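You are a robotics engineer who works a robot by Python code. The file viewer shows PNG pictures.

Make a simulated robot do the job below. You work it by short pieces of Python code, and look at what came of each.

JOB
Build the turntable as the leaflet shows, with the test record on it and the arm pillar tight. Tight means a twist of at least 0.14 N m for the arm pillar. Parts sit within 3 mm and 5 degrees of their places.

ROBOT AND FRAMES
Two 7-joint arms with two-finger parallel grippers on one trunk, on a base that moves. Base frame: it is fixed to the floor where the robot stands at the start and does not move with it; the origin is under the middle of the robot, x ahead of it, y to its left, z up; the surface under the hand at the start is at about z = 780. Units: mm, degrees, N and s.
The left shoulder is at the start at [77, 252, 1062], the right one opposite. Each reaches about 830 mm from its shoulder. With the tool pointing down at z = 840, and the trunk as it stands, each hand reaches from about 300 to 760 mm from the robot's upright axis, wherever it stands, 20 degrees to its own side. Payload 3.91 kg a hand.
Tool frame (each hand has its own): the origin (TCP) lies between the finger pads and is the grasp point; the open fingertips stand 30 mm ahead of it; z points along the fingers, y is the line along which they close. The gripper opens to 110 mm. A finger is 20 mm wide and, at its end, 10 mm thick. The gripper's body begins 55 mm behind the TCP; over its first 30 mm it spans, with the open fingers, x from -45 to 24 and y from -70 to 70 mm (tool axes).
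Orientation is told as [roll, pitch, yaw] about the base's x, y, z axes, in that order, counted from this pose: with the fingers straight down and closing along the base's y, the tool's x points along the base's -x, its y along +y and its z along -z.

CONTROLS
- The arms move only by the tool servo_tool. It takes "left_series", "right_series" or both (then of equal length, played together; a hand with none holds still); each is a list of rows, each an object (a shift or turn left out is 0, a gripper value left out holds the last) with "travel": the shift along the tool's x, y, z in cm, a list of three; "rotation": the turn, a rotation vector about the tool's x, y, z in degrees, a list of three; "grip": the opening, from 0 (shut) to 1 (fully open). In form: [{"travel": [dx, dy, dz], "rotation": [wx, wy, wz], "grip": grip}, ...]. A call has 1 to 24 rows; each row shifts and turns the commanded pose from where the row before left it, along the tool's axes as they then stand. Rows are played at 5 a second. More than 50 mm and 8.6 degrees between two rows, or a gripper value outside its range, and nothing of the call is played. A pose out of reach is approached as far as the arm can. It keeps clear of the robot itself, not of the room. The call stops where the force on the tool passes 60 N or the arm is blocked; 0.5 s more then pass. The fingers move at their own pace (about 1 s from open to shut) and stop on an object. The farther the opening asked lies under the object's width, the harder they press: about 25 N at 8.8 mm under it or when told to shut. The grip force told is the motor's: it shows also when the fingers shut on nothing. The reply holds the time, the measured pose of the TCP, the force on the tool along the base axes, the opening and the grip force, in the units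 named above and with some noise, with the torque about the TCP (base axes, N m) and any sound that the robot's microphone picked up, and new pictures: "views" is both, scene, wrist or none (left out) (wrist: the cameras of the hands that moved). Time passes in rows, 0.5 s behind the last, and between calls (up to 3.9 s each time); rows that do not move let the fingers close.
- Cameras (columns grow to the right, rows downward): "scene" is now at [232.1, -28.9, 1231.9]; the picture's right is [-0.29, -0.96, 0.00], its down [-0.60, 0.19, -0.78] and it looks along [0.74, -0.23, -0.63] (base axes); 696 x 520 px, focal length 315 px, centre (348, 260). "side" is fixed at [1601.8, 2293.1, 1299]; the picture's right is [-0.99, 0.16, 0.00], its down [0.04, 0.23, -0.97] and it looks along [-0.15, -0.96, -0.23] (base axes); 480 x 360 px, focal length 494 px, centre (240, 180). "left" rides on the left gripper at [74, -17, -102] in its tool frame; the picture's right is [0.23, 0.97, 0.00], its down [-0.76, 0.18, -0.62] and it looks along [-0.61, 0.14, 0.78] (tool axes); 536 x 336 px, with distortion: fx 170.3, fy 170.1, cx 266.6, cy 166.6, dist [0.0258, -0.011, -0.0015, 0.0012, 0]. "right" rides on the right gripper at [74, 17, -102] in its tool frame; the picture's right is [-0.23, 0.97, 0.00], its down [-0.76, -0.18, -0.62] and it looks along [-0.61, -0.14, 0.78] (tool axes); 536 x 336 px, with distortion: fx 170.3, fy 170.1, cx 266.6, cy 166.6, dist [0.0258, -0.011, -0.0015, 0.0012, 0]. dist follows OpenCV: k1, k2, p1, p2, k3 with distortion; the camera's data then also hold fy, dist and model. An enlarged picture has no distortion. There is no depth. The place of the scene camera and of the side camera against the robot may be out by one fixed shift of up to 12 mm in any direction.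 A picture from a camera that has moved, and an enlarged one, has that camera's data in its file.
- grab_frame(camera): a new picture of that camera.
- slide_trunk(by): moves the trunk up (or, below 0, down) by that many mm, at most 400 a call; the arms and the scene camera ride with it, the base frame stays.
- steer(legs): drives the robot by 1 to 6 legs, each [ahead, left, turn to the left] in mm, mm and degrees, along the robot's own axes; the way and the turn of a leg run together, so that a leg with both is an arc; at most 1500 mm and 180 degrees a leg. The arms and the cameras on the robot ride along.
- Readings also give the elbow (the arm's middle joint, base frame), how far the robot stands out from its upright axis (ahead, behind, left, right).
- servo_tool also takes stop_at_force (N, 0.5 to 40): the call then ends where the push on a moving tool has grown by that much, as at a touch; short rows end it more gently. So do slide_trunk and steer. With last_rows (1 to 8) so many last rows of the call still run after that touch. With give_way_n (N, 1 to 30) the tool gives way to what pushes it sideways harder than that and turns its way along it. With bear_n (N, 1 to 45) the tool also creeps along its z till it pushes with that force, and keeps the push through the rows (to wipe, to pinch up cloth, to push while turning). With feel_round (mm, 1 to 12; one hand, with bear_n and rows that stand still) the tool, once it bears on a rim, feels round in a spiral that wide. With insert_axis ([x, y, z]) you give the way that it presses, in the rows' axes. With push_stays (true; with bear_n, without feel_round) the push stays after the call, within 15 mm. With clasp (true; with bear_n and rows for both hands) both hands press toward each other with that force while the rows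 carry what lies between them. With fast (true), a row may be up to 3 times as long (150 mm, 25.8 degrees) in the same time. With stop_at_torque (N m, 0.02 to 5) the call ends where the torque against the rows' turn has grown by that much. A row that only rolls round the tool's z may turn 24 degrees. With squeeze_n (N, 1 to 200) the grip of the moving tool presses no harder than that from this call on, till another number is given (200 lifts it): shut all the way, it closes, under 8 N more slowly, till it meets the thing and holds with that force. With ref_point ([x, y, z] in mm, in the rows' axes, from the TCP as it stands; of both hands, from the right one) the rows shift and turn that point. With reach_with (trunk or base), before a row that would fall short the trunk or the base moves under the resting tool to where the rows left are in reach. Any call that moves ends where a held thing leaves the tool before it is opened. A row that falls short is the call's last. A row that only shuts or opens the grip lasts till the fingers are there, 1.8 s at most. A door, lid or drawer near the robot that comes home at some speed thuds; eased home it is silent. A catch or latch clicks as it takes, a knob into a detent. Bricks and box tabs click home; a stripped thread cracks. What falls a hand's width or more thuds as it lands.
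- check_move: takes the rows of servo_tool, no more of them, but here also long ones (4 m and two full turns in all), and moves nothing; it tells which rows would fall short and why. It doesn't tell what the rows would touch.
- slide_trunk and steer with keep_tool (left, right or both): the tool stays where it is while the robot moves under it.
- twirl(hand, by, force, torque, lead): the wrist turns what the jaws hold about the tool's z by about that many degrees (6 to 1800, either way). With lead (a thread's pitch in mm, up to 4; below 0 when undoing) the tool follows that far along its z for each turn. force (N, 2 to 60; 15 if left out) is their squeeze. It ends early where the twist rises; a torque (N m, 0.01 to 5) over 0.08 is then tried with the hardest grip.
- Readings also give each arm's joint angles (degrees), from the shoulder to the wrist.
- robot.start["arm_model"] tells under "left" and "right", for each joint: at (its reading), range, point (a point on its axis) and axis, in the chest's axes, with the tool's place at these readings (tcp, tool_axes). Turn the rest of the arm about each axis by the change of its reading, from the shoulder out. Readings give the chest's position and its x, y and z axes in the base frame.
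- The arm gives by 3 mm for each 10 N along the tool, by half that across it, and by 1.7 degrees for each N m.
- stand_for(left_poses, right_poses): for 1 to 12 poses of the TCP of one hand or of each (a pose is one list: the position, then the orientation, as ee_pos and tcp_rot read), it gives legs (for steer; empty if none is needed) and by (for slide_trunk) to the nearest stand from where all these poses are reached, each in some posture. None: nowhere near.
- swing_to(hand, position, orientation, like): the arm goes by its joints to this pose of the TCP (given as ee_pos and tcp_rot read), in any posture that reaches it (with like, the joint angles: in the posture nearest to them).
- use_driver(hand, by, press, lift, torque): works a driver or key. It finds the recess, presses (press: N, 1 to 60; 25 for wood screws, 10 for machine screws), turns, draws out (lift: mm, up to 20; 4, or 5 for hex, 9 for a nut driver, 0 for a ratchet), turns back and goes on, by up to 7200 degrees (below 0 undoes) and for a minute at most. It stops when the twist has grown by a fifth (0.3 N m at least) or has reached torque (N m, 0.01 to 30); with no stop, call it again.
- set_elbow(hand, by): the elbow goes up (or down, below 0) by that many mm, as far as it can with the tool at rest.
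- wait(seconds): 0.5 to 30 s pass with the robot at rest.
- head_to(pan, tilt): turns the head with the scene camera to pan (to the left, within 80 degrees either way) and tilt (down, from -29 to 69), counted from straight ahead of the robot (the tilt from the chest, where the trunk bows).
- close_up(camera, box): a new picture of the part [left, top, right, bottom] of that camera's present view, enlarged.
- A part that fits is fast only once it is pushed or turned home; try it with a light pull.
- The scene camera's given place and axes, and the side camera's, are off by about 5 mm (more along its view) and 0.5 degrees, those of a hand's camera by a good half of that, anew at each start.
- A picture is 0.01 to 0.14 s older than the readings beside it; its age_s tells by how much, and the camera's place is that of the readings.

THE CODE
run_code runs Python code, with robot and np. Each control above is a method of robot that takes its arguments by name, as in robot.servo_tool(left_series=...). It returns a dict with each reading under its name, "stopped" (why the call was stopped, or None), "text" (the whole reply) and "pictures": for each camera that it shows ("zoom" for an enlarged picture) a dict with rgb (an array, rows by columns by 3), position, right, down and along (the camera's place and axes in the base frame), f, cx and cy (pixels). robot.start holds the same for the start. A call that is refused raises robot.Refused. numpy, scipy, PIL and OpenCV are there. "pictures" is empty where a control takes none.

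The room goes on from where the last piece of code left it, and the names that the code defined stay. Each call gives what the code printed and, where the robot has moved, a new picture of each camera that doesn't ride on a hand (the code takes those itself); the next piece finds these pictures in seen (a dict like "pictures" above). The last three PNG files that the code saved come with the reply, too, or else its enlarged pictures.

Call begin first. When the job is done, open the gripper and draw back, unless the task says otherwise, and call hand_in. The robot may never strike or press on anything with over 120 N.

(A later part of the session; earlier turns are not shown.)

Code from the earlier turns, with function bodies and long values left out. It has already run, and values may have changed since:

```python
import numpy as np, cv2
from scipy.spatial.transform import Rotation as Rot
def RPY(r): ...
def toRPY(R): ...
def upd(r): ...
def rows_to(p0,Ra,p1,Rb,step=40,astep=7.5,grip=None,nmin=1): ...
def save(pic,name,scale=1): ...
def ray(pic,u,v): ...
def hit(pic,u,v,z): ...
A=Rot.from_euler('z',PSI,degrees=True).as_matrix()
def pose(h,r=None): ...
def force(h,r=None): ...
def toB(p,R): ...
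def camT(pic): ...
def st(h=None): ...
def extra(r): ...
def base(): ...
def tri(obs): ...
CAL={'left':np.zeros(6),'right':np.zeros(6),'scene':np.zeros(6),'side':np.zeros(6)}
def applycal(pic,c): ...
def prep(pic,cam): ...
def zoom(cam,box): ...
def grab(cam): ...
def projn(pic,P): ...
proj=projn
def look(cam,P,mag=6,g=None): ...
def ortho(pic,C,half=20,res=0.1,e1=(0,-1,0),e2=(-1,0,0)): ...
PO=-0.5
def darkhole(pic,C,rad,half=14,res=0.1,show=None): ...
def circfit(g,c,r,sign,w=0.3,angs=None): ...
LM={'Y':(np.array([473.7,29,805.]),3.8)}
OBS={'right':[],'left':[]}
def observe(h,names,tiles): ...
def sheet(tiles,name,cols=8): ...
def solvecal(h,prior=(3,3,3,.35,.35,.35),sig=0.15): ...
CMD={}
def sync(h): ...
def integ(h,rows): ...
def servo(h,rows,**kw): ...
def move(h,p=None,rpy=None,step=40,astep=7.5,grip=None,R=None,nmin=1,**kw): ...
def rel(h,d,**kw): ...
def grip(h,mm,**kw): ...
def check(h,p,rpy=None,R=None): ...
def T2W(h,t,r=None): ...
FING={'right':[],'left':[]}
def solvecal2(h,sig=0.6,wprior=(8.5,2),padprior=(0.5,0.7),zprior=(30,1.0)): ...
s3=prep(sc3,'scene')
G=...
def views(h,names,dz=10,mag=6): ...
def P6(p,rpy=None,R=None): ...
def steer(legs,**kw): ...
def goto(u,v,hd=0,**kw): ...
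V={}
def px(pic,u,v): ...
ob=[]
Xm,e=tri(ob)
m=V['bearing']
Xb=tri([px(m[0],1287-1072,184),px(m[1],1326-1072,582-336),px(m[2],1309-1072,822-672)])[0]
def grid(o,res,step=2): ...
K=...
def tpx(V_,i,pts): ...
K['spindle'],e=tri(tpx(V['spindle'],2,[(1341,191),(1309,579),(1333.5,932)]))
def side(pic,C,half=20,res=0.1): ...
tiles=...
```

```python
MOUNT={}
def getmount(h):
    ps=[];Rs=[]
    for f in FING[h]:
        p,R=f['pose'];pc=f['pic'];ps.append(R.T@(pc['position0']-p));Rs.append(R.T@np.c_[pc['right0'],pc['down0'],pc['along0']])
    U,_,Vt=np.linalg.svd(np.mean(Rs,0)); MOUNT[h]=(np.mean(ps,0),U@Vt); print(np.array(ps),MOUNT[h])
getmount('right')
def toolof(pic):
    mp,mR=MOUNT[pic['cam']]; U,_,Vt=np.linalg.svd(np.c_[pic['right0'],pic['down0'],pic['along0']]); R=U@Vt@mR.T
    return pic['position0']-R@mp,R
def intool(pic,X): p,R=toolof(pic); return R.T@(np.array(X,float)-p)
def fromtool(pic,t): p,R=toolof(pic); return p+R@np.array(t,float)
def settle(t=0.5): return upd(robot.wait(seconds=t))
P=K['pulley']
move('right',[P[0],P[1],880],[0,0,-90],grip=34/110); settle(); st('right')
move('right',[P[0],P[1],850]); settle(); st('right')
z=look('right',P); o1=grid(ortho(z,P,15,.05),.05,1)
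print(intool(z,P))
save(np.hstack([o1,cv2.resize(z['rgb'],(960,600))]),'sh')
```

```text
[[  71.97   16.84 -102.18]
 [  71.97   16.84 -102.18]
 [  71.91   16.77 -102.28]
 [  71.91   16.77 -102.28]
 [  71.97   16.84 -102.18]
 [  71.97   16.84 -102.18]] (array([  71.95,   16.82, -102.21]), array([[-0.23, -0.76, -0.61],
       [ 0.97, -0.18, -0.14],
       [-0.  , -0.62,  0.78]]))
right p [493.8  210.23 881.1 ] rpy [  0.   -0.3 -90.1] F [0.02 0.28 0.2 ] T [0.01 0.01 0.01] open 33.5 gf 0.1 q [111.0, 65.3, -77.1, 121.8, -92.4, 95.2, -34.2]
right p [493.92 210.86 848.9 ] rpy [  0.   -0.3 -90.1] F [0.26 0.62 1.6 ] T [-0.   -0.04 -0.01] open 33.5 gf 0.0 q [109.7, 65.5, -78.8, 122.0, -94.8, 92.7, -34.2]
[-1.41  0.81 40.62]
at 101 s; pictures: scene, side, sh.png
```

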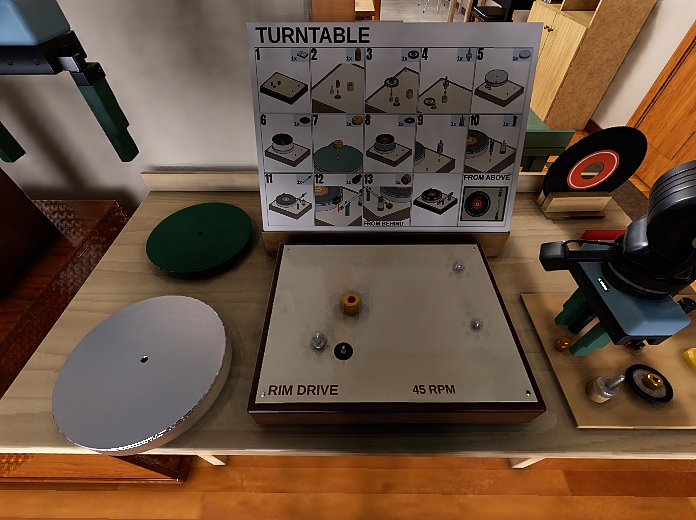

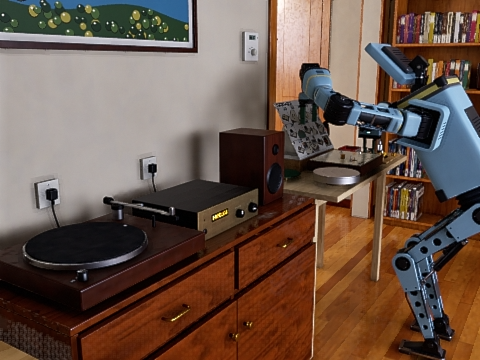

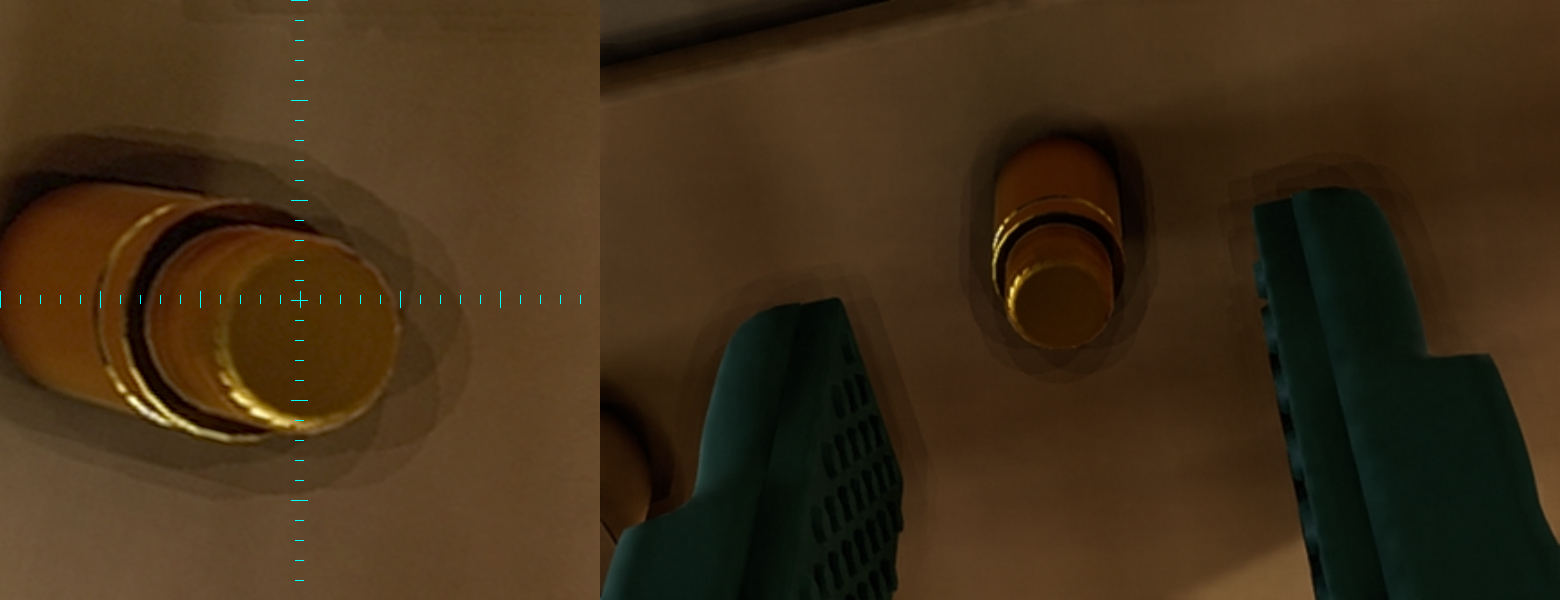

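```python
rd=np.array([[472.96,19.59,901.0],[472.85,23.07,903.3],[474.48,27.14,901.0],[473.08,24.33,901.5],[473.76,20.96,903.2],[476.68,21.11,902.7],[472.29,21.27,902.3]])
cm=np.array([[0,0,0],[0,3,0],[0,6,0],[0,3,0],[0,0,0],[3,0,0],[0,0,0]])
for o,a,c in zip(OBS['right'][15:],rd,cm):
    pc=applycal(o['pic'],CAL['right']); tp,tR=toolof(o['pic']); Yh=hit(pc,*o['uv'],LM['Y'][0][2])-LM['Y'][0]
    print('read-cmd',a-c,'cam-cmd',tp-c,'img-cmd',(tp-Yh-c)[:2],'r',round(o['r']*(pc['position'][2]-LM['Y'][0][2])/o['dist0'],3),toRPY(tR))
for i in range(2):
    settle(); g=grab('right'); print(pose('right')[0],toolof(g)[0],CMD['right'][0])
```

```text
read-cmd [472.96  19.59 901.  ] cam-cmd [473.26  20.41 900.59] img-cmd [472.78  19.75] r 3.943 [-0.19 -0.2   0.13]
read-cmd [472.85  20.07 903.3 ] cam-cmd [473.44  20.58 900.81] img-cmd [472.87  20.77] r 3.95 [-0.16 -0.15  0.09]
read-cmd [474.48  21.14 901.  ] cam-cmd [473.39  21.04 901.62] img-cmd [473.65  20.99] r 3.973 [-0.25 -0.13  0.16]
read-cmd [473.08  21.33 901.5 ] cam-cmd [472.57  21.42 901.29] img-cmd [472.87  21.48] r 3.958 [-0.26 -0.1   0.07]
read-cmd [473.76  20.96 903.2 ] cam-cmd [472.79  21.51 902.66] img-cmd [472.5   21.36] r 3.97 [-0.19 -0.17  0.14]
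read-cmd [473.68  21.11 902.7 ] cam-cmd [472.59  21.57 902.52] img-cmd [472.85  21.69] r 3.96 [-0.37 -0.02  0.11]
read-cmd [472.29  21.27 902.3 ] cam-cmd [472.23  22.1  901.7 ] img-cmd [472.95  21.33] r 3.951 [-0.22 -0.12  0.12]
[493.98 210.78 848.9 ] [494.76 211.5  850.25] [495.36 209.82 850.  ]
[493.98 210.78 848.9 ] [494.77 211.5  850.24] [495.36 209.82 850.  ]
at 102 s; pictures: scene, side
```

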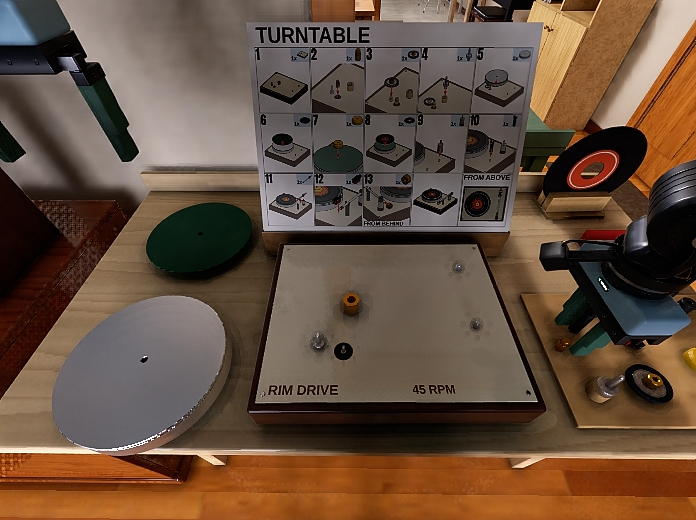

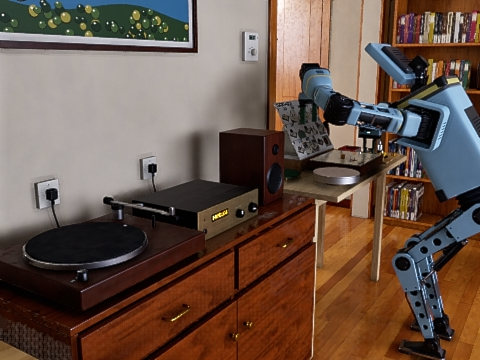

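```python
MS={'right':[],'left':[]}
def sample(h):
    settle(); g=grab(h); p,R=pose(h); MS[h].append((R.T@(g['position0']-p),R.T@np.c_[g['right0'],g['down0'],g['along0']])); return g
def setmount(h):
    ps=np.array([m[0] for m in MS[h]]); U,_,Vt=np.linalg.svd(np.mean([m[1] for m in MS[h]],0)); MOUNT[h]=(ps.mean(0),U@Vt); print(MOUNT[h][0],ps.std(0),len(ps))
rel('right',[0,0,15])
rng=np.random.default_rng(0); c0=CMD['right'][0].copy(); pv=[]
for i in range(16):
    move('right',c0+rng.uniform(-3,3,3)); g=sample('right')
setmount('right')
for f in FING['right']: f['pose']=toolof(f['pic'])
x=solvecal2('right')
```

```text
[  73.28   17.94 -101.62] [1.01 0.83 0.66] 16
x [ -3.71  -0.46  -6.21   0.     0.41   0.46   9.33  30.62   0.67 471.28  24.04 800.82   3.95] 
sd [0.43 0.69 0.76 0.16 0.14 0.09 0.11 0.7  0.16 0.18 0.17 0.69 0.02]
res [0.87 1.41 0.32 1.18 0.8  0.84 1.18 1.24 1.19 0.56 1.87 0.24 0.59 1.01 1.02 0.72 0.7  0.19 0.3  0.35 0.33 0.84]
fres [0.06 0.34 0.07 0.46 0.09 0.25 0.19 0.1  0.14]
at 120 s; pictures: scene, side
```

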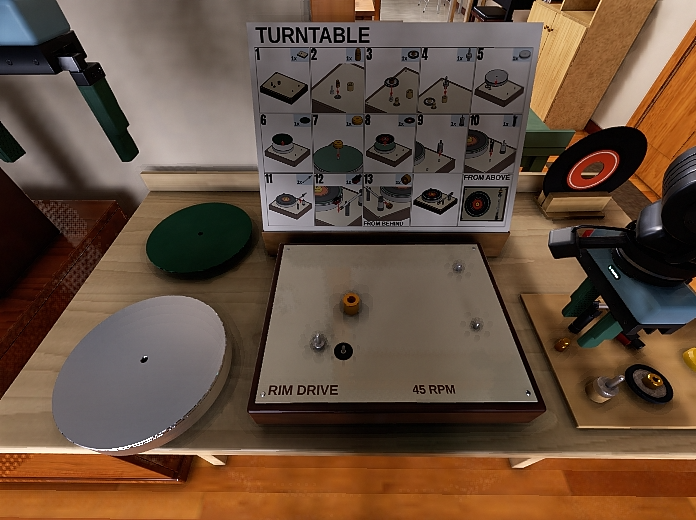

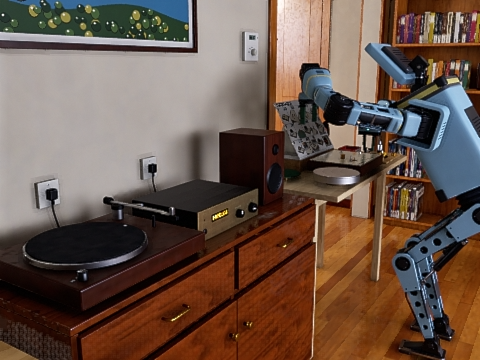

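```python
MOUNT['right']=(np.array([73.5,17.45,-101.8]),MOUNT['right'][1])
for f in FING['right']: f['pose']=toolof(f['pic'])
LM['D']=(K['disc'].copy(),12.0)
for z in V['motor']:
    P,r_,e,o=darkhole(z,K['disc'],12,half=25); OBS['right'].append(dict(n='D',pic=z,uv=proj(z,P),r=r_,P=P,dist0=z['position'][2]-P[2]))
x=solvecal2('right'); CAL['right']=x[:6].copy(); LM['D']=(x[9:12].copy(),x[12]); LM['Y']=(x[13:16].copy(),x[16])
for n in V: V[n]=[applycal(z,CAL['right']) for z in V[n]]
K['disc']=LM['D'][0].copy()
m=V['motor']; K['motor'],e=tri([px(m[0],218,157),px(m[1],259.5,547-336),px(m[2],257.5,803-672)]);print(e)
m=V['idlerpost']; K['idlerpost'],e=tri([px(m[0],733-536,178),px(m[1],785-536,628-336),px(m[2],800-536,816-672)]);print(e)
m=V['bearing']; K['bearing'],e=tri([px(m[0],1287-1072,184),px(m[1],1326-1072,582-336),px(m[2],1309-1072,822-672)]);print(e)
K['pulley'],e=tri(tpx(V['pulley'],0,[(272.5,161),(240,531),(263,893)])); print(e)
K['idler'],e=tri(tpx(V['idler'],1,[(793,144),(777.5,521),(793,882)])); print(e)
K['spindle'],e=tri(tpx(V['spindle'],2,[(1341,191),(1309,579),(1333.5,932)])); print(e)
print(K)
P=K['pulley']
move('right',[P[0],P[1],823],step=15); settle(); st('right')
z=look('right',P); o1=grid(ortho(z,P,15,.05),.05,1)
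print(intool(z,P))
save(np.hstack([o1,cv2.resize(z['rgb'],(960,600))]),'sh')
```

```text
x [ -2.56  -0.42  -5.98   0.03   0.2    0.37   9.33  30.6    0.67 466.45 518.87 839.    11.95 471.31  24.18 800.94   3.95] 
sd [0.43 0.69 0.76 0.16 0.14 0.09 0.11 0.7  0.16 0.37 0.38 1.2  0.08 0.18 0.17 0.69 0.02]
res [0.79 1.33 0.22 1.14 0.85 0.76 1.12 1.22 0.89 0.56 1.83 0.25 0.62 1.02 0.76 0.79 0.65 0.16 0.23 0.36 0.24 0.92 0.9  0.44 0.69]
fres [0.14 0.28 0.01 0.37 0.07 0.22 0.17 0.1  0.14]
[0.93, 0.43, 0.72]
[0.85, 0.56, 0.62]
[0.74, 0.15, 0.62]
[0.55, 0.5, 0.76]
[0.64, 0.59, 0.85]
[0.7, 0.96, 0.8]
{'motor': array([466.45, 518.83, 851.65]), 'disc': array([466.45, 518.87, 839.  ]), 'idlerpost': array([474.43, 549.6 , 865.06]), 'bearing': array([529.83, 508.59, 860.43]), 'pulley': array([495.05, 209.57, 810.99]), 'idler': array([440.88, 122.86, 811.17]), 'spindle': array([431.61, 190.55, 842.5 ])}
right p [492.36 208.84 823.4 ] rpy [  0.   -0.3 -90.1] F [ 0.2  -0.23 -0.2 ] T [0.01 0.01 0.  ] open 33.5 gf 0.1 q [105.5, 65.5, -78.8, 121.8, -98.2, 90.4, -34.4]
[-0.33  1.77 12.53]
at 121 s; pictures: scene, side, sh.png
```

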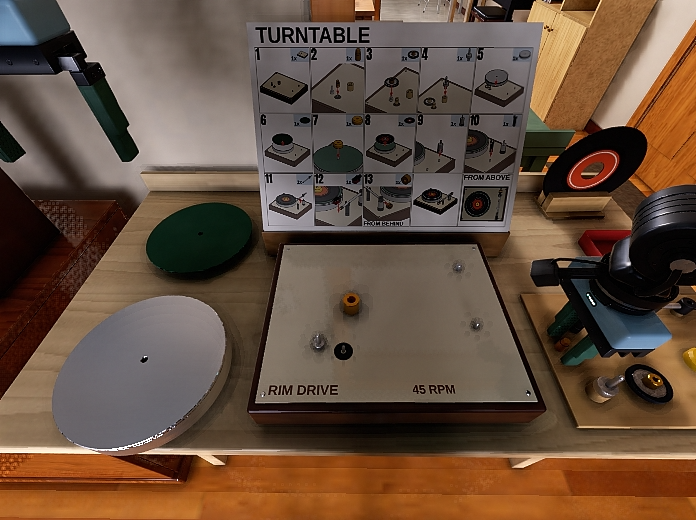

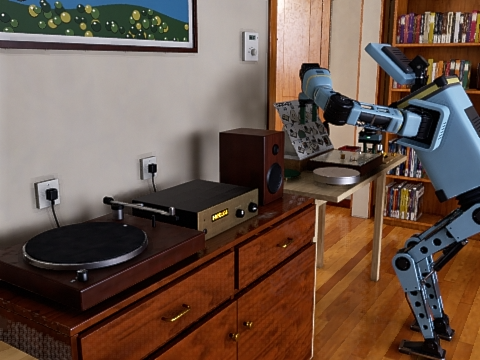

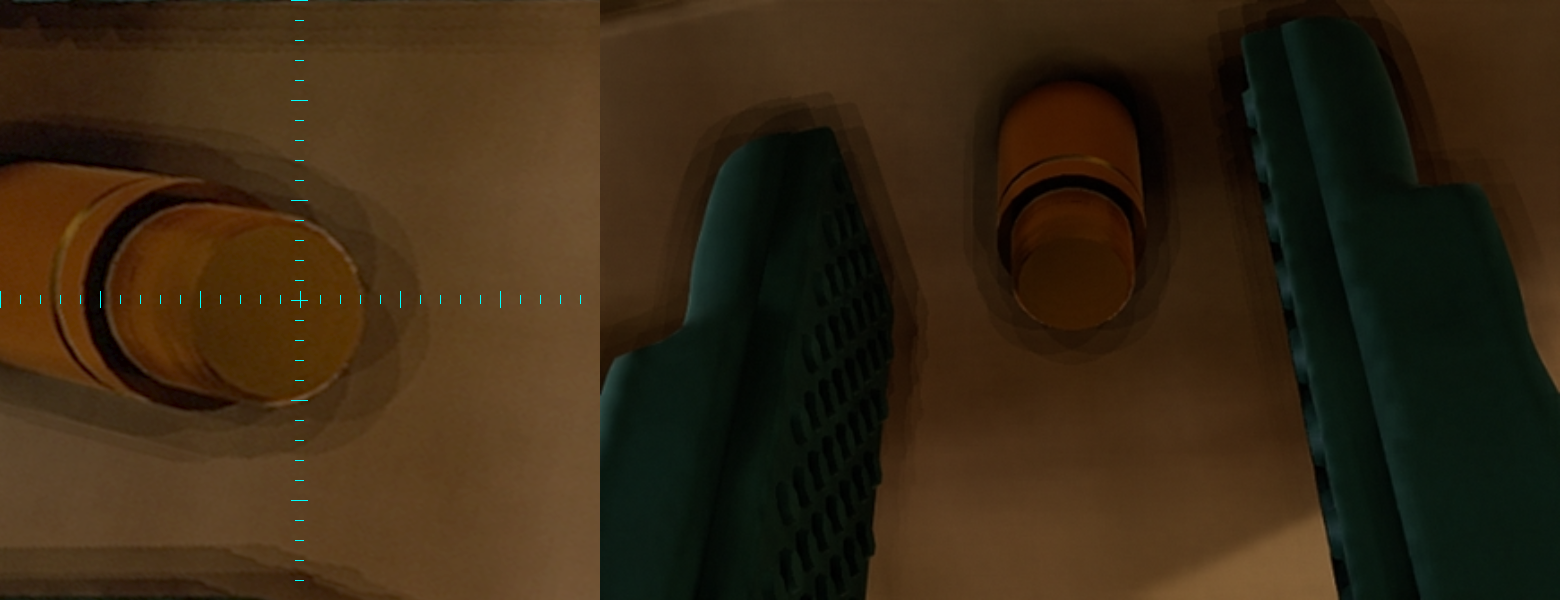

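```python
rel('right',[1.0,0.8,0]); grip('right',18); grip('right',0,squeeze_n=25); settle(); st('right')
z0=look('right',P); print('tool',toolof(z0)[0])
rel('right',[0,0,25],step=12); settle(); st('right')
def held(h,t,half=15,res=.05,mag=6,g=None):
    g=g or grab(h); z=look(h,fromtool(g,t),g=g,mag=mag); p,R=toolof(z)
    return z,ortho(z,fromtool(z,t),half,res,e1=-R[:,1],e2=R[:,0])   # picture: right=-y_tool, down=+x_tool
z,o=held('right',[0,0,12.5])
save(np.hstack([grid(o,.05,1),cv2.resize(z['rgb'],(960,600))]),'sh')
```

```text
right p [493.69 209.6  823.6 ] rpy [  0.   -0.3 -90.1] F [-0.06 -0.85  0.5 ] T [ 0.01 -0.   -0.04] open 11.7 gf 24.8 q [105.6, 65.4, -78.7, 121.5, -98.2, 90.4, -34.6]
tool [493.55 209.38 823.36]
right p [494.   212.13 848.9 ] rpy [  0.   -0.3 -90.1] F [ 0.34 -0.24 -0.8 ] T [-0.04 -0.   -0.01] open 11.7 gf 25.5 q [107.8, 65.4, -77.9, 121.8, -95.7, 92.6, -34.4]
at 125 s; pictures: scene, side, sh.png
```

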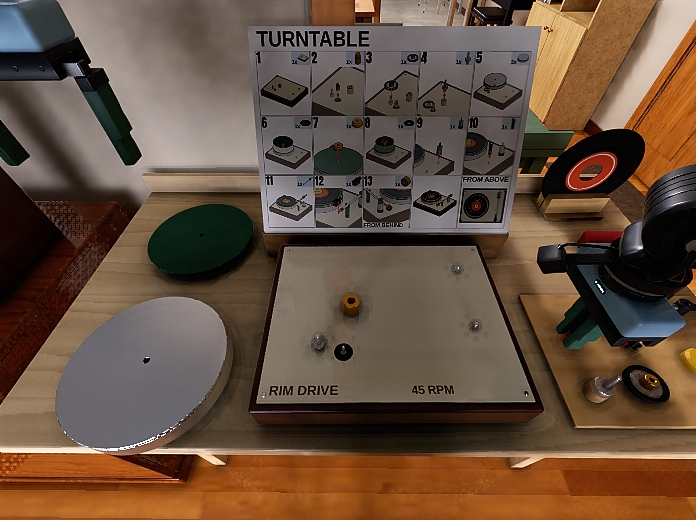

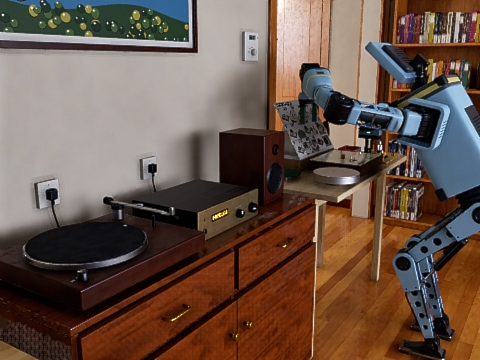

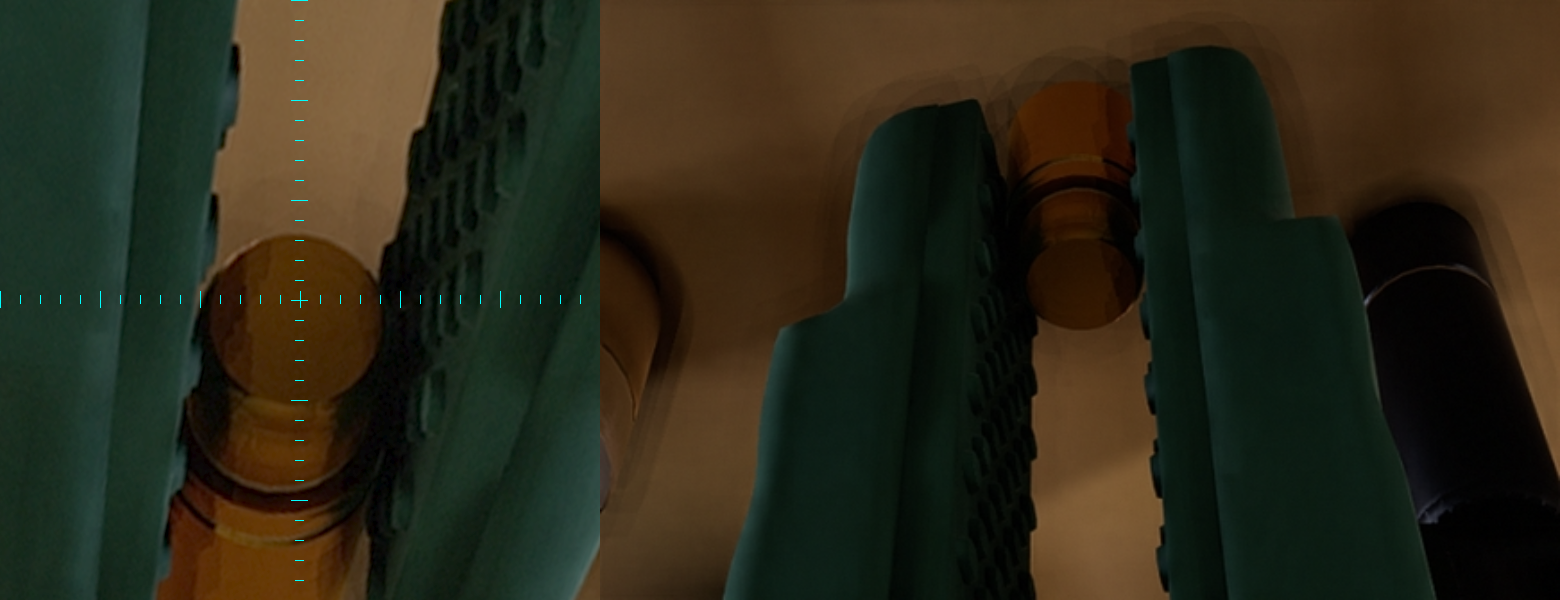

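```python
def circ(pic,C,r,sign,angs=None,half=None,res=0.05,w=0.2,ch=None):
    half=half or r*1.5+2; o=ortho(pic,C,half,res); f=o.astype(np.float32)
    g=cv2.GaussianBlur(f.mean(-1) if ch is None else f@np.array(ch,np.float32),(0,0),1.5); n=g.shape[0]
    c,rr,e=circfit(g,np.array([(n-1)/2]*2),r/res,sign,w=w,angs=angs)
    P=np.array(C,float)+np.array([-(c[1]-(n-1)/2),-(c[0]-(n-1)/2),0])*res
    o=(255*(o/255.)**0.7).astype(np.uint8); cv2.circle(o,(int(c[0]*16),int(c[1]*16)),int(rr*16),(0,255,0),1,cv2.LINE_AA,4)
    return P,rr*res,e*res,o
def mark(pic,pts,col=(255,0,0),im=None,gamma=0.7):
    im=(255*(pic['rgb']/255.)**gamma).astype(np.uint8) if im is None else im
    for X in pts:
        uv=proj(pic,X)+PO; cv2.circle(im,(int(uv[0]*16),int(uv[1]*16)),16,col,-1,cv2.LINE_AA,4)
    return im
def ring(C,r,n=24,ax=(0,0,1)):
    ax=np.array(ax,float); e1=np.cross(ax,[1,0.01,0.3]); e1/=np.linalg.norm(e1); e2=np.cross(ax,e1)
    return [np.array(C,float)+r*(np.cos(a)*e1+np.sin(a)*e2) for a in np.linspace(0,2*np.pi,n,endpoint=False)]
HP=np.array([0.95,0.1,36.5])
rel('right',[0,0,70]); 
M=K['motor']; tgt=M+[0,0,5]-RPY([0,0,-90])@HP
move('right',[tgt[0],tgt[1],920]); move('right',tgt,step=10); settle(1); st('right')
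z=look('right',M)
Pd,rr,e,o=circ(z,K['disc'],12,+1,angs=np.arange(110,250,3)); print(Pd,rr,e, fromtool(z,HP))
im=mark(z,ring(fromtool(z,HP),6)); mark(z,ring([Pd[0],Pd[1],M[2]],1.5,8),(0,255,0),im)
save(np.hstack([cv2.resize(o,(600,600)),cv2.resize(im,(960,600))]),'sh')
```

```text
right p [463.6  517.35 890.7 ] rpy [  0.   -0.3 -90.1] F [0.5  0.04 0.2 ] T [-0.01  0.   -0.01] open 11.7 gf 24.6 q [120.1, 14.2, -84.8, 110.1, -90.2, 95.4, 5.8]
[465.48 519.19 839.  ] 12.010511144096874 0.002480857329696562 [464.75 519.66 855.49]
at 131 s; pictures: scene, side, sh.png
```

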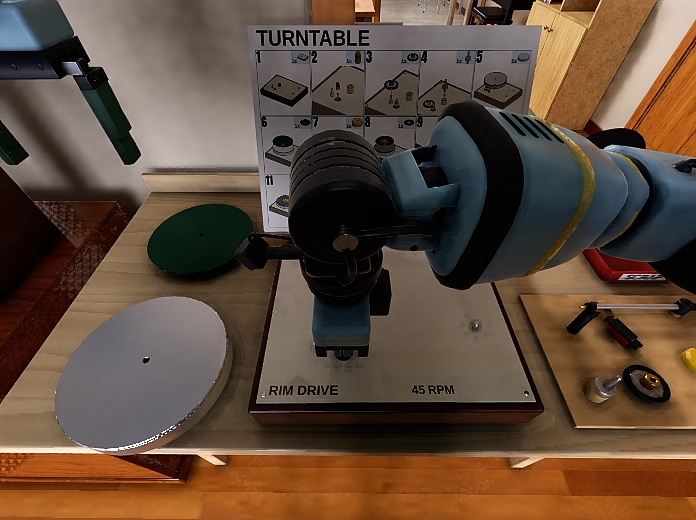

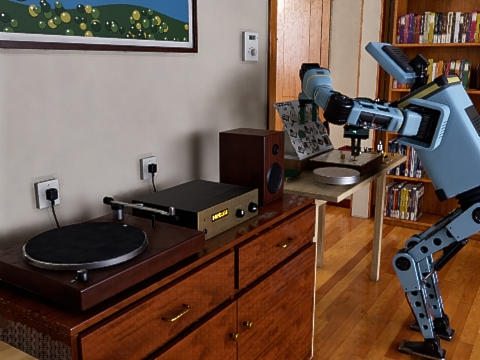

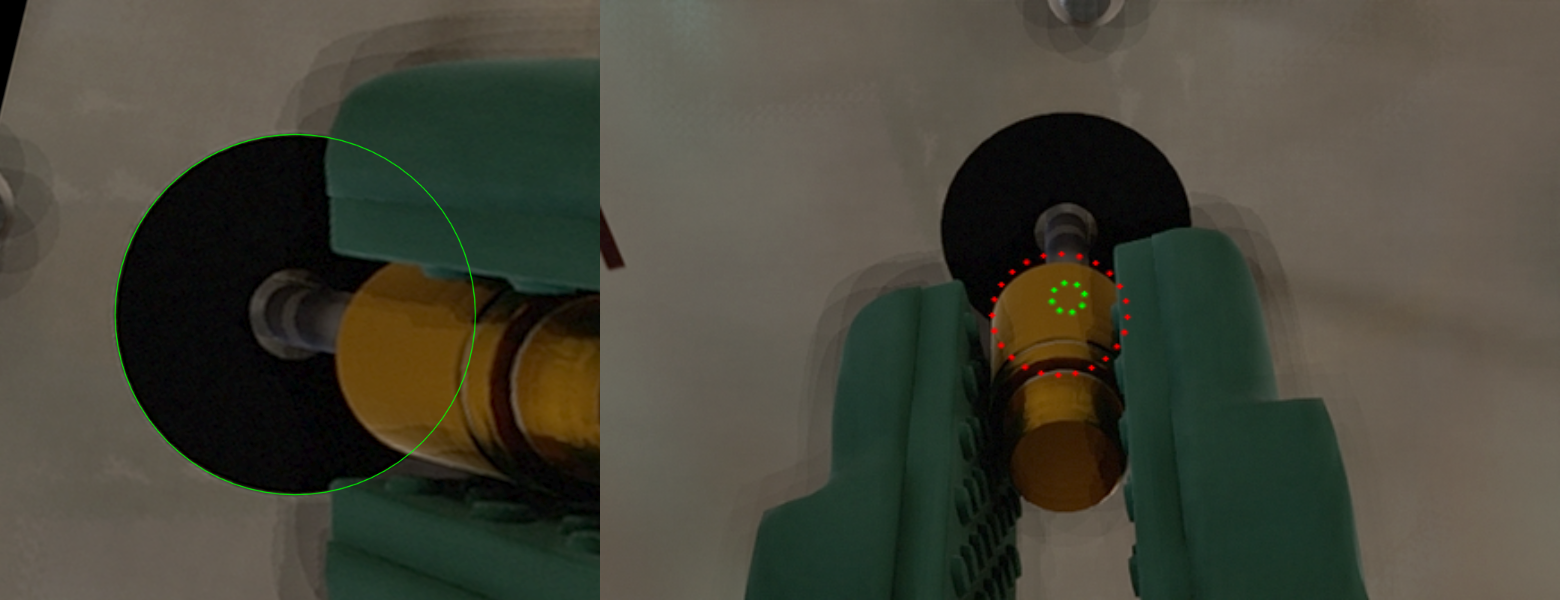

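```python
def align(h,fn,n=4,tol=0.25):
    for i in range(n):
        settle(0.6); e=fn(); print('  err',e)
        if np.linalg.norm(e)<tol: break
        rel(h,e)
def fm():
    global z,o
    z=look('right',M); Pd,rr,e,o=circ(z,K['disc'],12,+1,angs=np.arange(110,250,3)); d=Pd-fromtool(z,HP); d[2]=0; return d
rel('right',[0.7,-0.45,-2]); align('right',fm)
def down(h,dist,f=4,step=2,d=(0,0,-1),**kw):
    r=rel(h,np.array(d,float)*dist,step=step,stop_at_force=f,**kw); print('stopped:',r['stopped']); st(h); return r
down('right',17,4,step=1.5)
e=fm(); print(e,toolof(z)[0]); save(mark(z,ring(fromtool(z,HP),6)),'sh',2)
```

```text
err [-0.22 -0.36  0.  ]
  err [-0.25 -0.3   0.  ]
  err [-0.21 -0.06  0.  ]
  >> stopped in row 4 (right hand): the force on the tool changed by as much as was asked; the commanded pose now lies on the row's line, as far along as the tool got
stopped: stopped in row 4 (right hand): the force on the tool changed by as much as was asked; the commanded pose now lies on the row's line, as far along as the tool got
right p [465.31 518.44 888.5 ] rpy [ -0.1  -0.1 -90.1] F [-0.5   3.01 -2.1 ] T [0.13 0.03 0.  ] open 11.7 gf 25.4 q [119.8, 14.4, -85.0, 110.0, -90.6, 95.0, 5.5]
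STOPPED: stopped in row 4 (right hand): the force on the tool changed by as much as was asked; the commanded pose now lies on the row's line, as far along as the tool got
[-0.17 -0.41  0.  ] [464.68 518.68 888.45]
at 135 s; pictures: scene, side, sh.png
```

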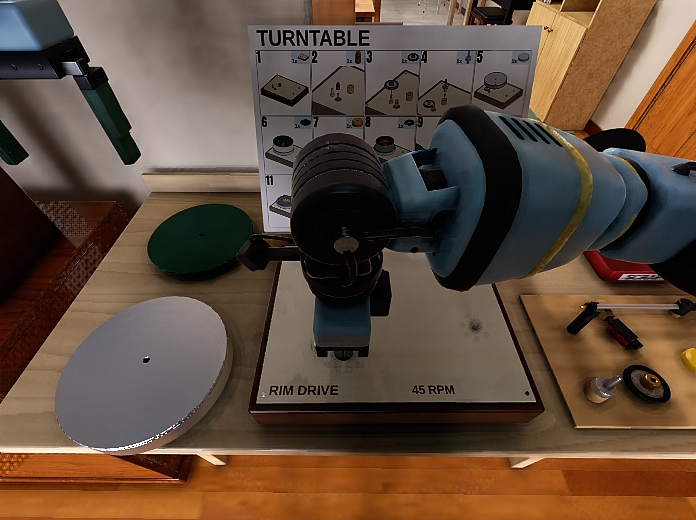

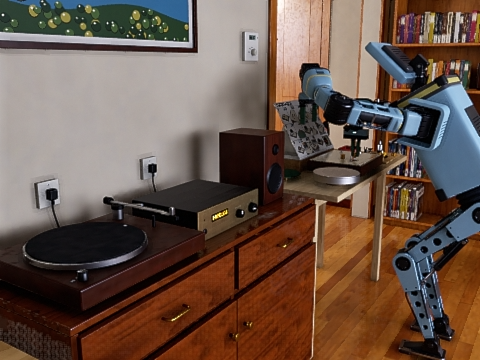

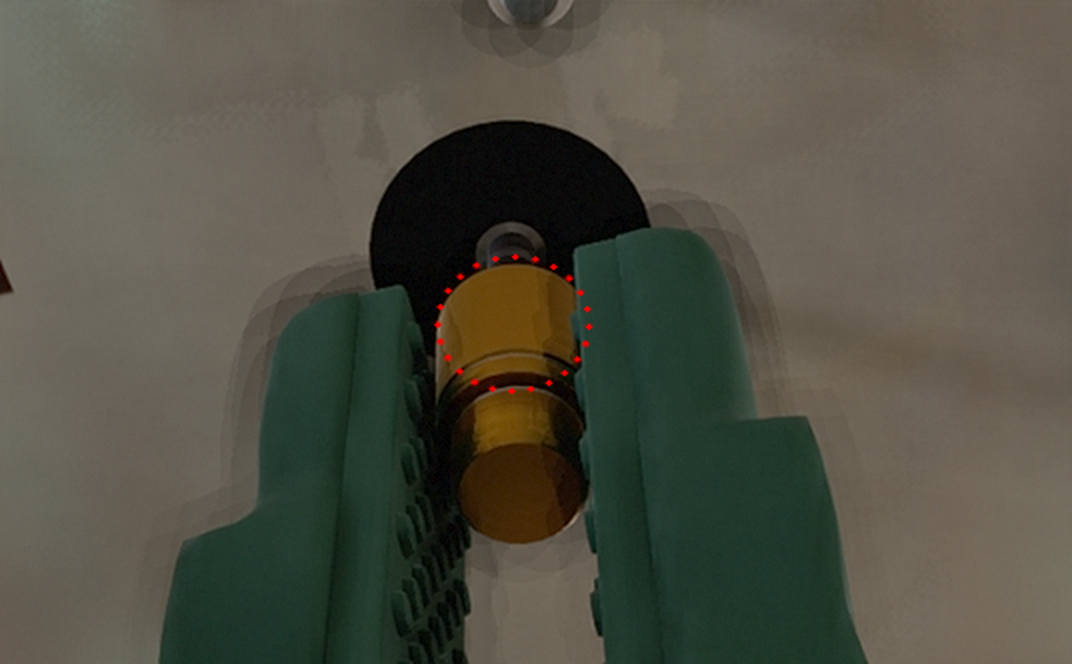

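```python
def meanF(h,t=0.8):
    r=settle(t); return A.T@np.array(r[h+'_mean force'])
print(CMD['right'][0],meanF('right'))
rel('right',[0,0.5,0]); print(meanF('right'))
down('right',14,10,step=1.5); print(meanF('right'))
e=fm(); print(e,toolof(z)[0]); save(mark(z,ring(fromtool(z,HP),6)),'sh',2)
```

```text
[465.31 518.44 888.5 ] [-0.31  3.22 -1.05]
[-0.34  2.89 -0.78]
  >> heard: snap
stopped: None
right p [465.63 517.92 877.  ] rpy [  0.1   0.1 -89.9] F [-0.41  4.28  4.6 ] T [0.03 0.03 0.04] open 11.7 gf 24.8 q [118.8, 14.6, -85.8, 110.3, -92.0, 94.2, 5.4]
[-0.54  3.37  5.04]
[-0.21 -0.76  0.  ] [465.87 518.83 878.66]
at 140 s; pictures: scene, side, sh.png
```

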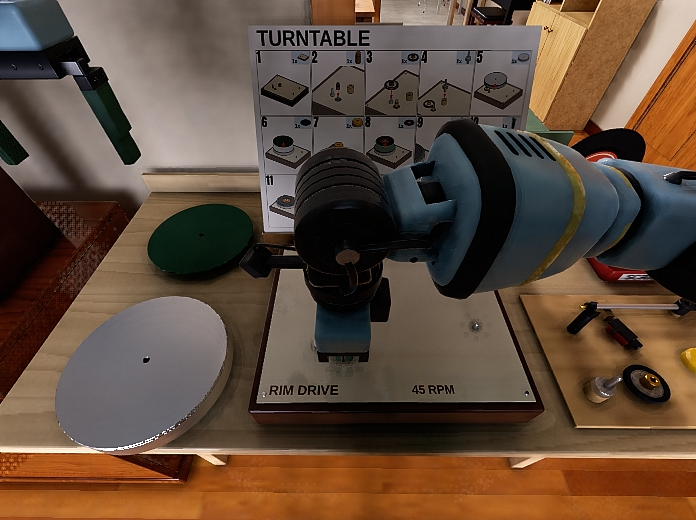

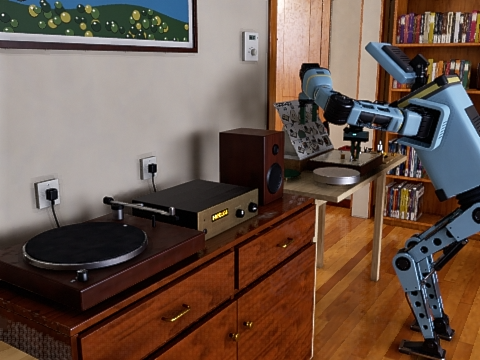

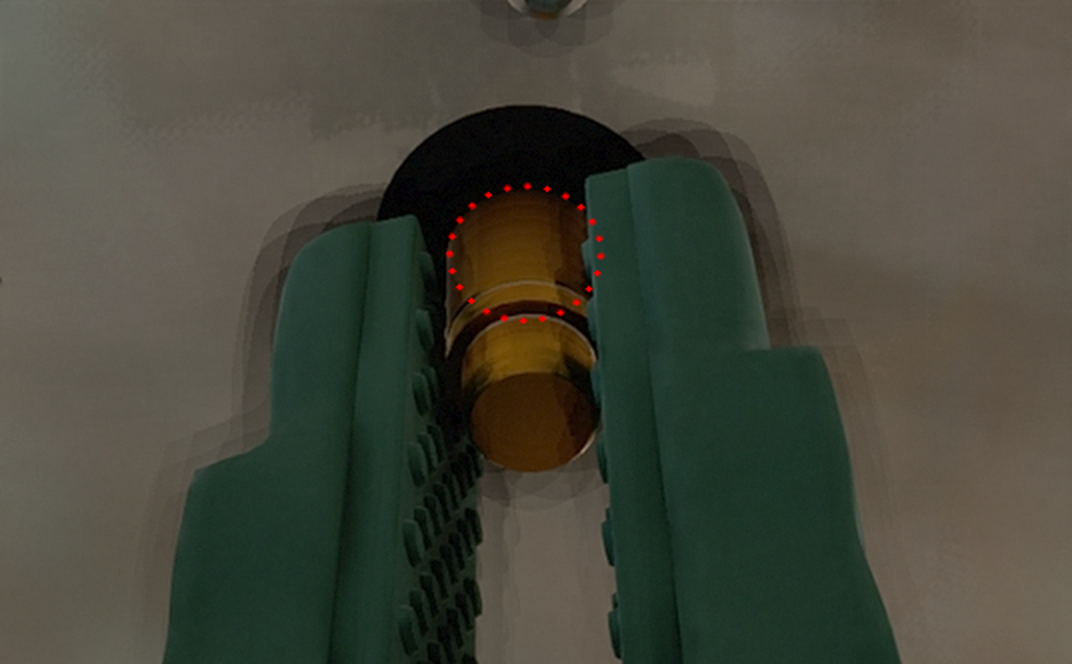

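```python
rel('right',[0,0.4,-2],step=1); print(meanF('right')); st('right')
rel('right',[0,0,3.5],step=2); print(meanF('right'))
grip('right',28); rel('right',[0,0,35],step=12); settle(); st('right')
z=look('right',M); 
ptop=np.array([M[0],M[1],862])
save(np.hstack([grid(side(z,[M[0],M[1],850],20,.0667),.0667,1),cv2.resize(mark(z,[]),(960,599))][1:]),'sh')
save(grid(side(z,[M[0],M[1],850],20,.05),.05,1),'sh2')
```

```text
!! cmd-meas [-0.32  1.42 -4.5 ] 0.3741655724602177
[-2.4   2.52  9.22]
right p [465.63 517.92 877.  ] rpy [  0.    0.1 -89.8] F [-2.53  2.3   9.6 ] T [ 0.04  0.09 -0.02] open 11.7 gf 24.7 q [118.7, 14.6, -85.8, 110.2, -92.0, 94.2, 5.2]
[-2.56  3.43  2.01]
  !! cmd-meas [ 1.51  3.28 -2.2 ] 0.2449489276434728
right p [463.87 516.13 913.  ] rpy [  0.   0. -90.] F [-0.28  0.02  0.1 ] T [-0.02 -0.05  0.  ] open 28.6 gf 0.0 q [121.8, 14.4, -82.6, 109.8, -87.9, 97.1, 5.4]
at 145 s; pictures: scene, side, sh.png, sh2.png
```

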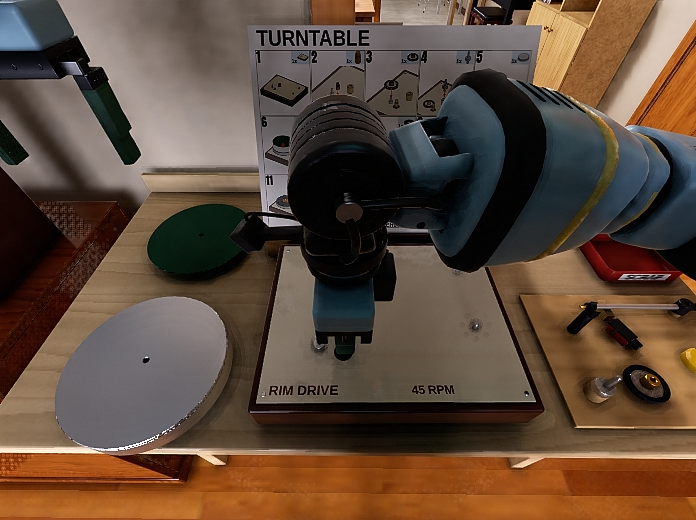

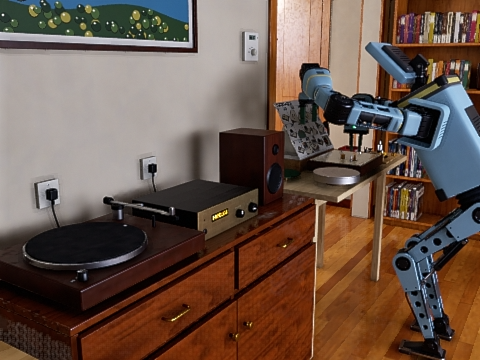

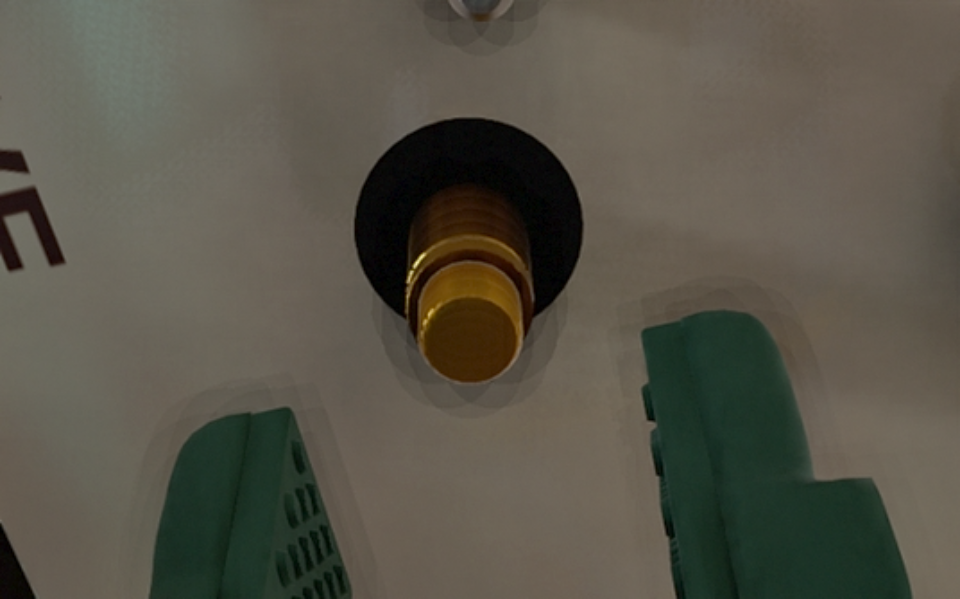

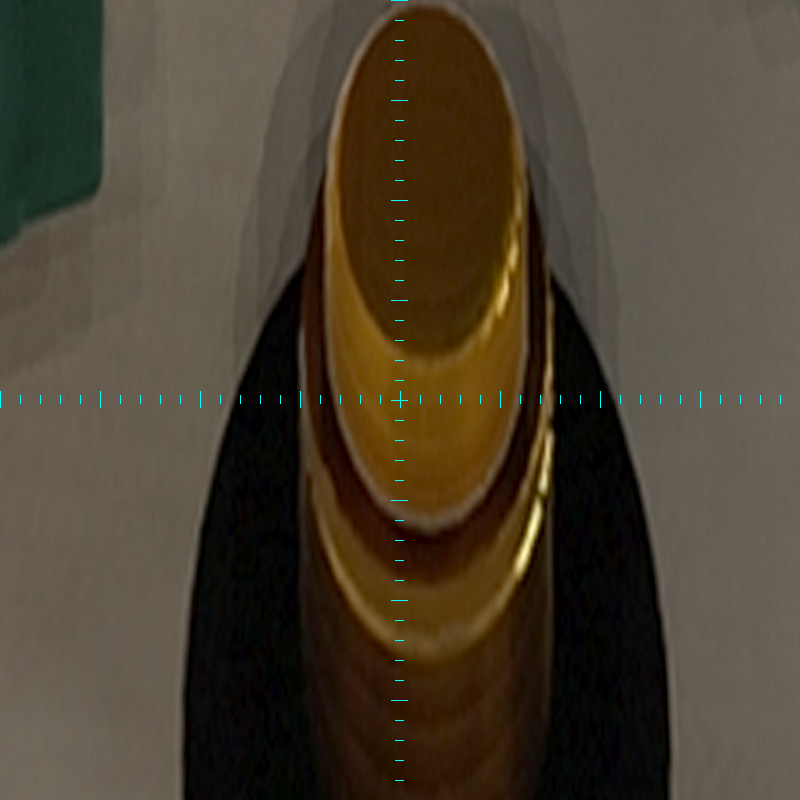

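```python
P=K['idler']
move('right',[460,300,925],[0,0,-30]); move('right',[P[0],P[1],880],[0,0,0],grip=32/110); move('right',[P[0],P[1],852],step=15); settle(); st('right')
z=look('right',P)
Pi,rr,e,o=circ(z,P,7.3,0,w=.12); print(Pi,rr,e,intool(z,Pi))
save(np.hstack([cv2.resize(o,(600,600)),cv2.resize(mark(z,[]),(960,600))]),'sh')
```

```text
!! cmd-meas [-1.92  3.33 -2.7 ] 0.37402560856101685
right p [441.61 119.68 854.2 ] rpy [-0.2 -0.2  0.1] F [ 0.24 -0.58 -0.2 ] T [-0.01  0.02 -0.01] open 32.6 gf 0.1 q [106.6, 84.8, -76.8, 127.0, -92.8, 88.8, -138.1]
[440.61 121.71 811.17] 7.3491929208742155 0.0603265597585974 [ 3.93  3.2  41.83]
at 151 s; pictures: scene, side, sh.png
```

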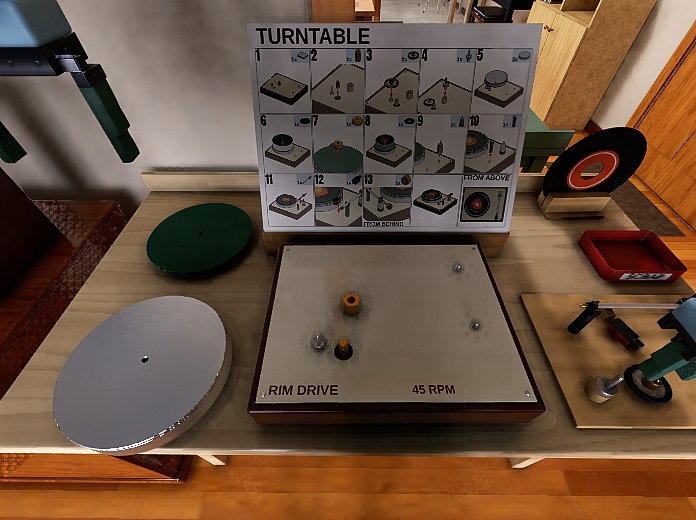

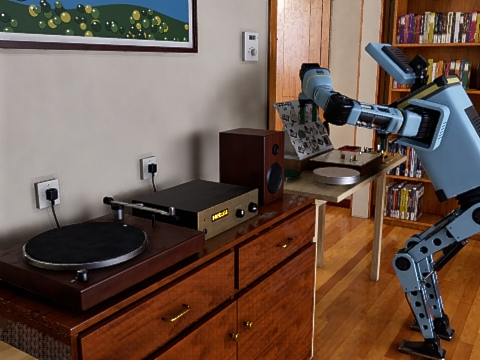

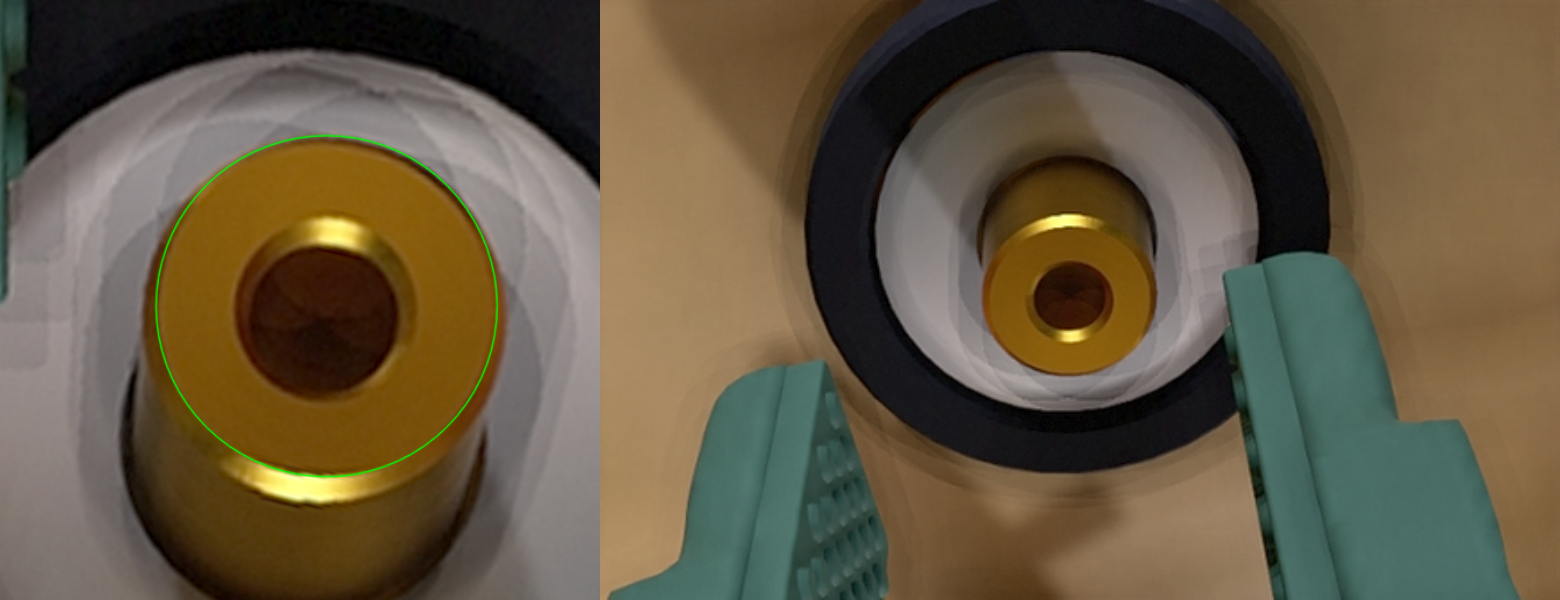

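```python
def blend(h,gp=0.5,gr=0.3):
    p,R=pose(h); pc,Rc=CMD[h]
    CMD[h]=(pc+gp*(p-pc),Rc@Rot.from_rotvec(gr*Rot.from_matrix(Rc.T@R).as_rotvec()).as_matrix())
def camsync(h,pic,gr=0.4):
    p,R=toolof(pic); p2,R2=pose(h); pc,Rc=CMD[h]
    rv=0.5*(Rot.from_matrix(Rc.T@R).as_rotvec()+Rot.from_matrix(Rc.T@R2).as_rotvec())
    CMD[h]=(0.75*p+0.25*p2,Rc@Rot.from_rotvec(gr*rv).as_matrix())
camsync('right',z); print(CMD['right'][0],toRPY(CMD['right'][1]))
move('right',[Pi[0],Pi[1],846],[0,0,0]); move('right',[Pi[0],Pi[1],832],step=7,stop_at_force=5); settle(); st('right')
z=look('right',P); Pi,rr,e,o=circ(z,Pi,7.3,0,w=.12); t=intool(z,Pi); print(Pi,rr,e,t)
if np.hypot(t[0],t[1])>0.7: rel('right',toolof(z)[1]@[t[0],t[1],0])
grip('right',21); grip('right',0); settle(); st('right'); zg=look('right',P); print(toolof(zg)[0])
rel('right',[0,0,25],step=12); print(meanF('right')); 
z,o=held('right',[0,0,toolof(zg)[0][2]-P[2]])
save(np.hstack([grid(o,.05,1),cv2.resize(mark(z,[]),(960,600))]),'sh')
```

```text
[443.69 118.88 853.32] [-0.07 -0.08  0.05]
right p [438.6  123.29 832.5 ] rpy [-0.2 -0.2  0.1] F [-0.26 -0.62  0.  ] T [ 0.02  0.03 -0.02] open 32.6 gf 0.1 q [103.9, 84.6, -78.3, 127.6, -95.6, 85.7, -137.3]
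[439.73 121.27 811.17] 7.352039396305063 0.04206237586710913 [-0.08 -0.12 20.89]
right p [438.67 123.21 832.6 ] rpy [-0.2 -0.2  0.1] F [-0.99  0.07  0.4 ] T [-0.03 -0.01  0.  ] open 15.0 gf 25.0 q [103.9, 84.7, -78.3, 127.6, -95.6, 85.7, -137.3]
[439.63 121.4  832.08]
[ 0.31 -0.07 -0.3 ]
at 157 s; pictures: scene, side, sh.png
```

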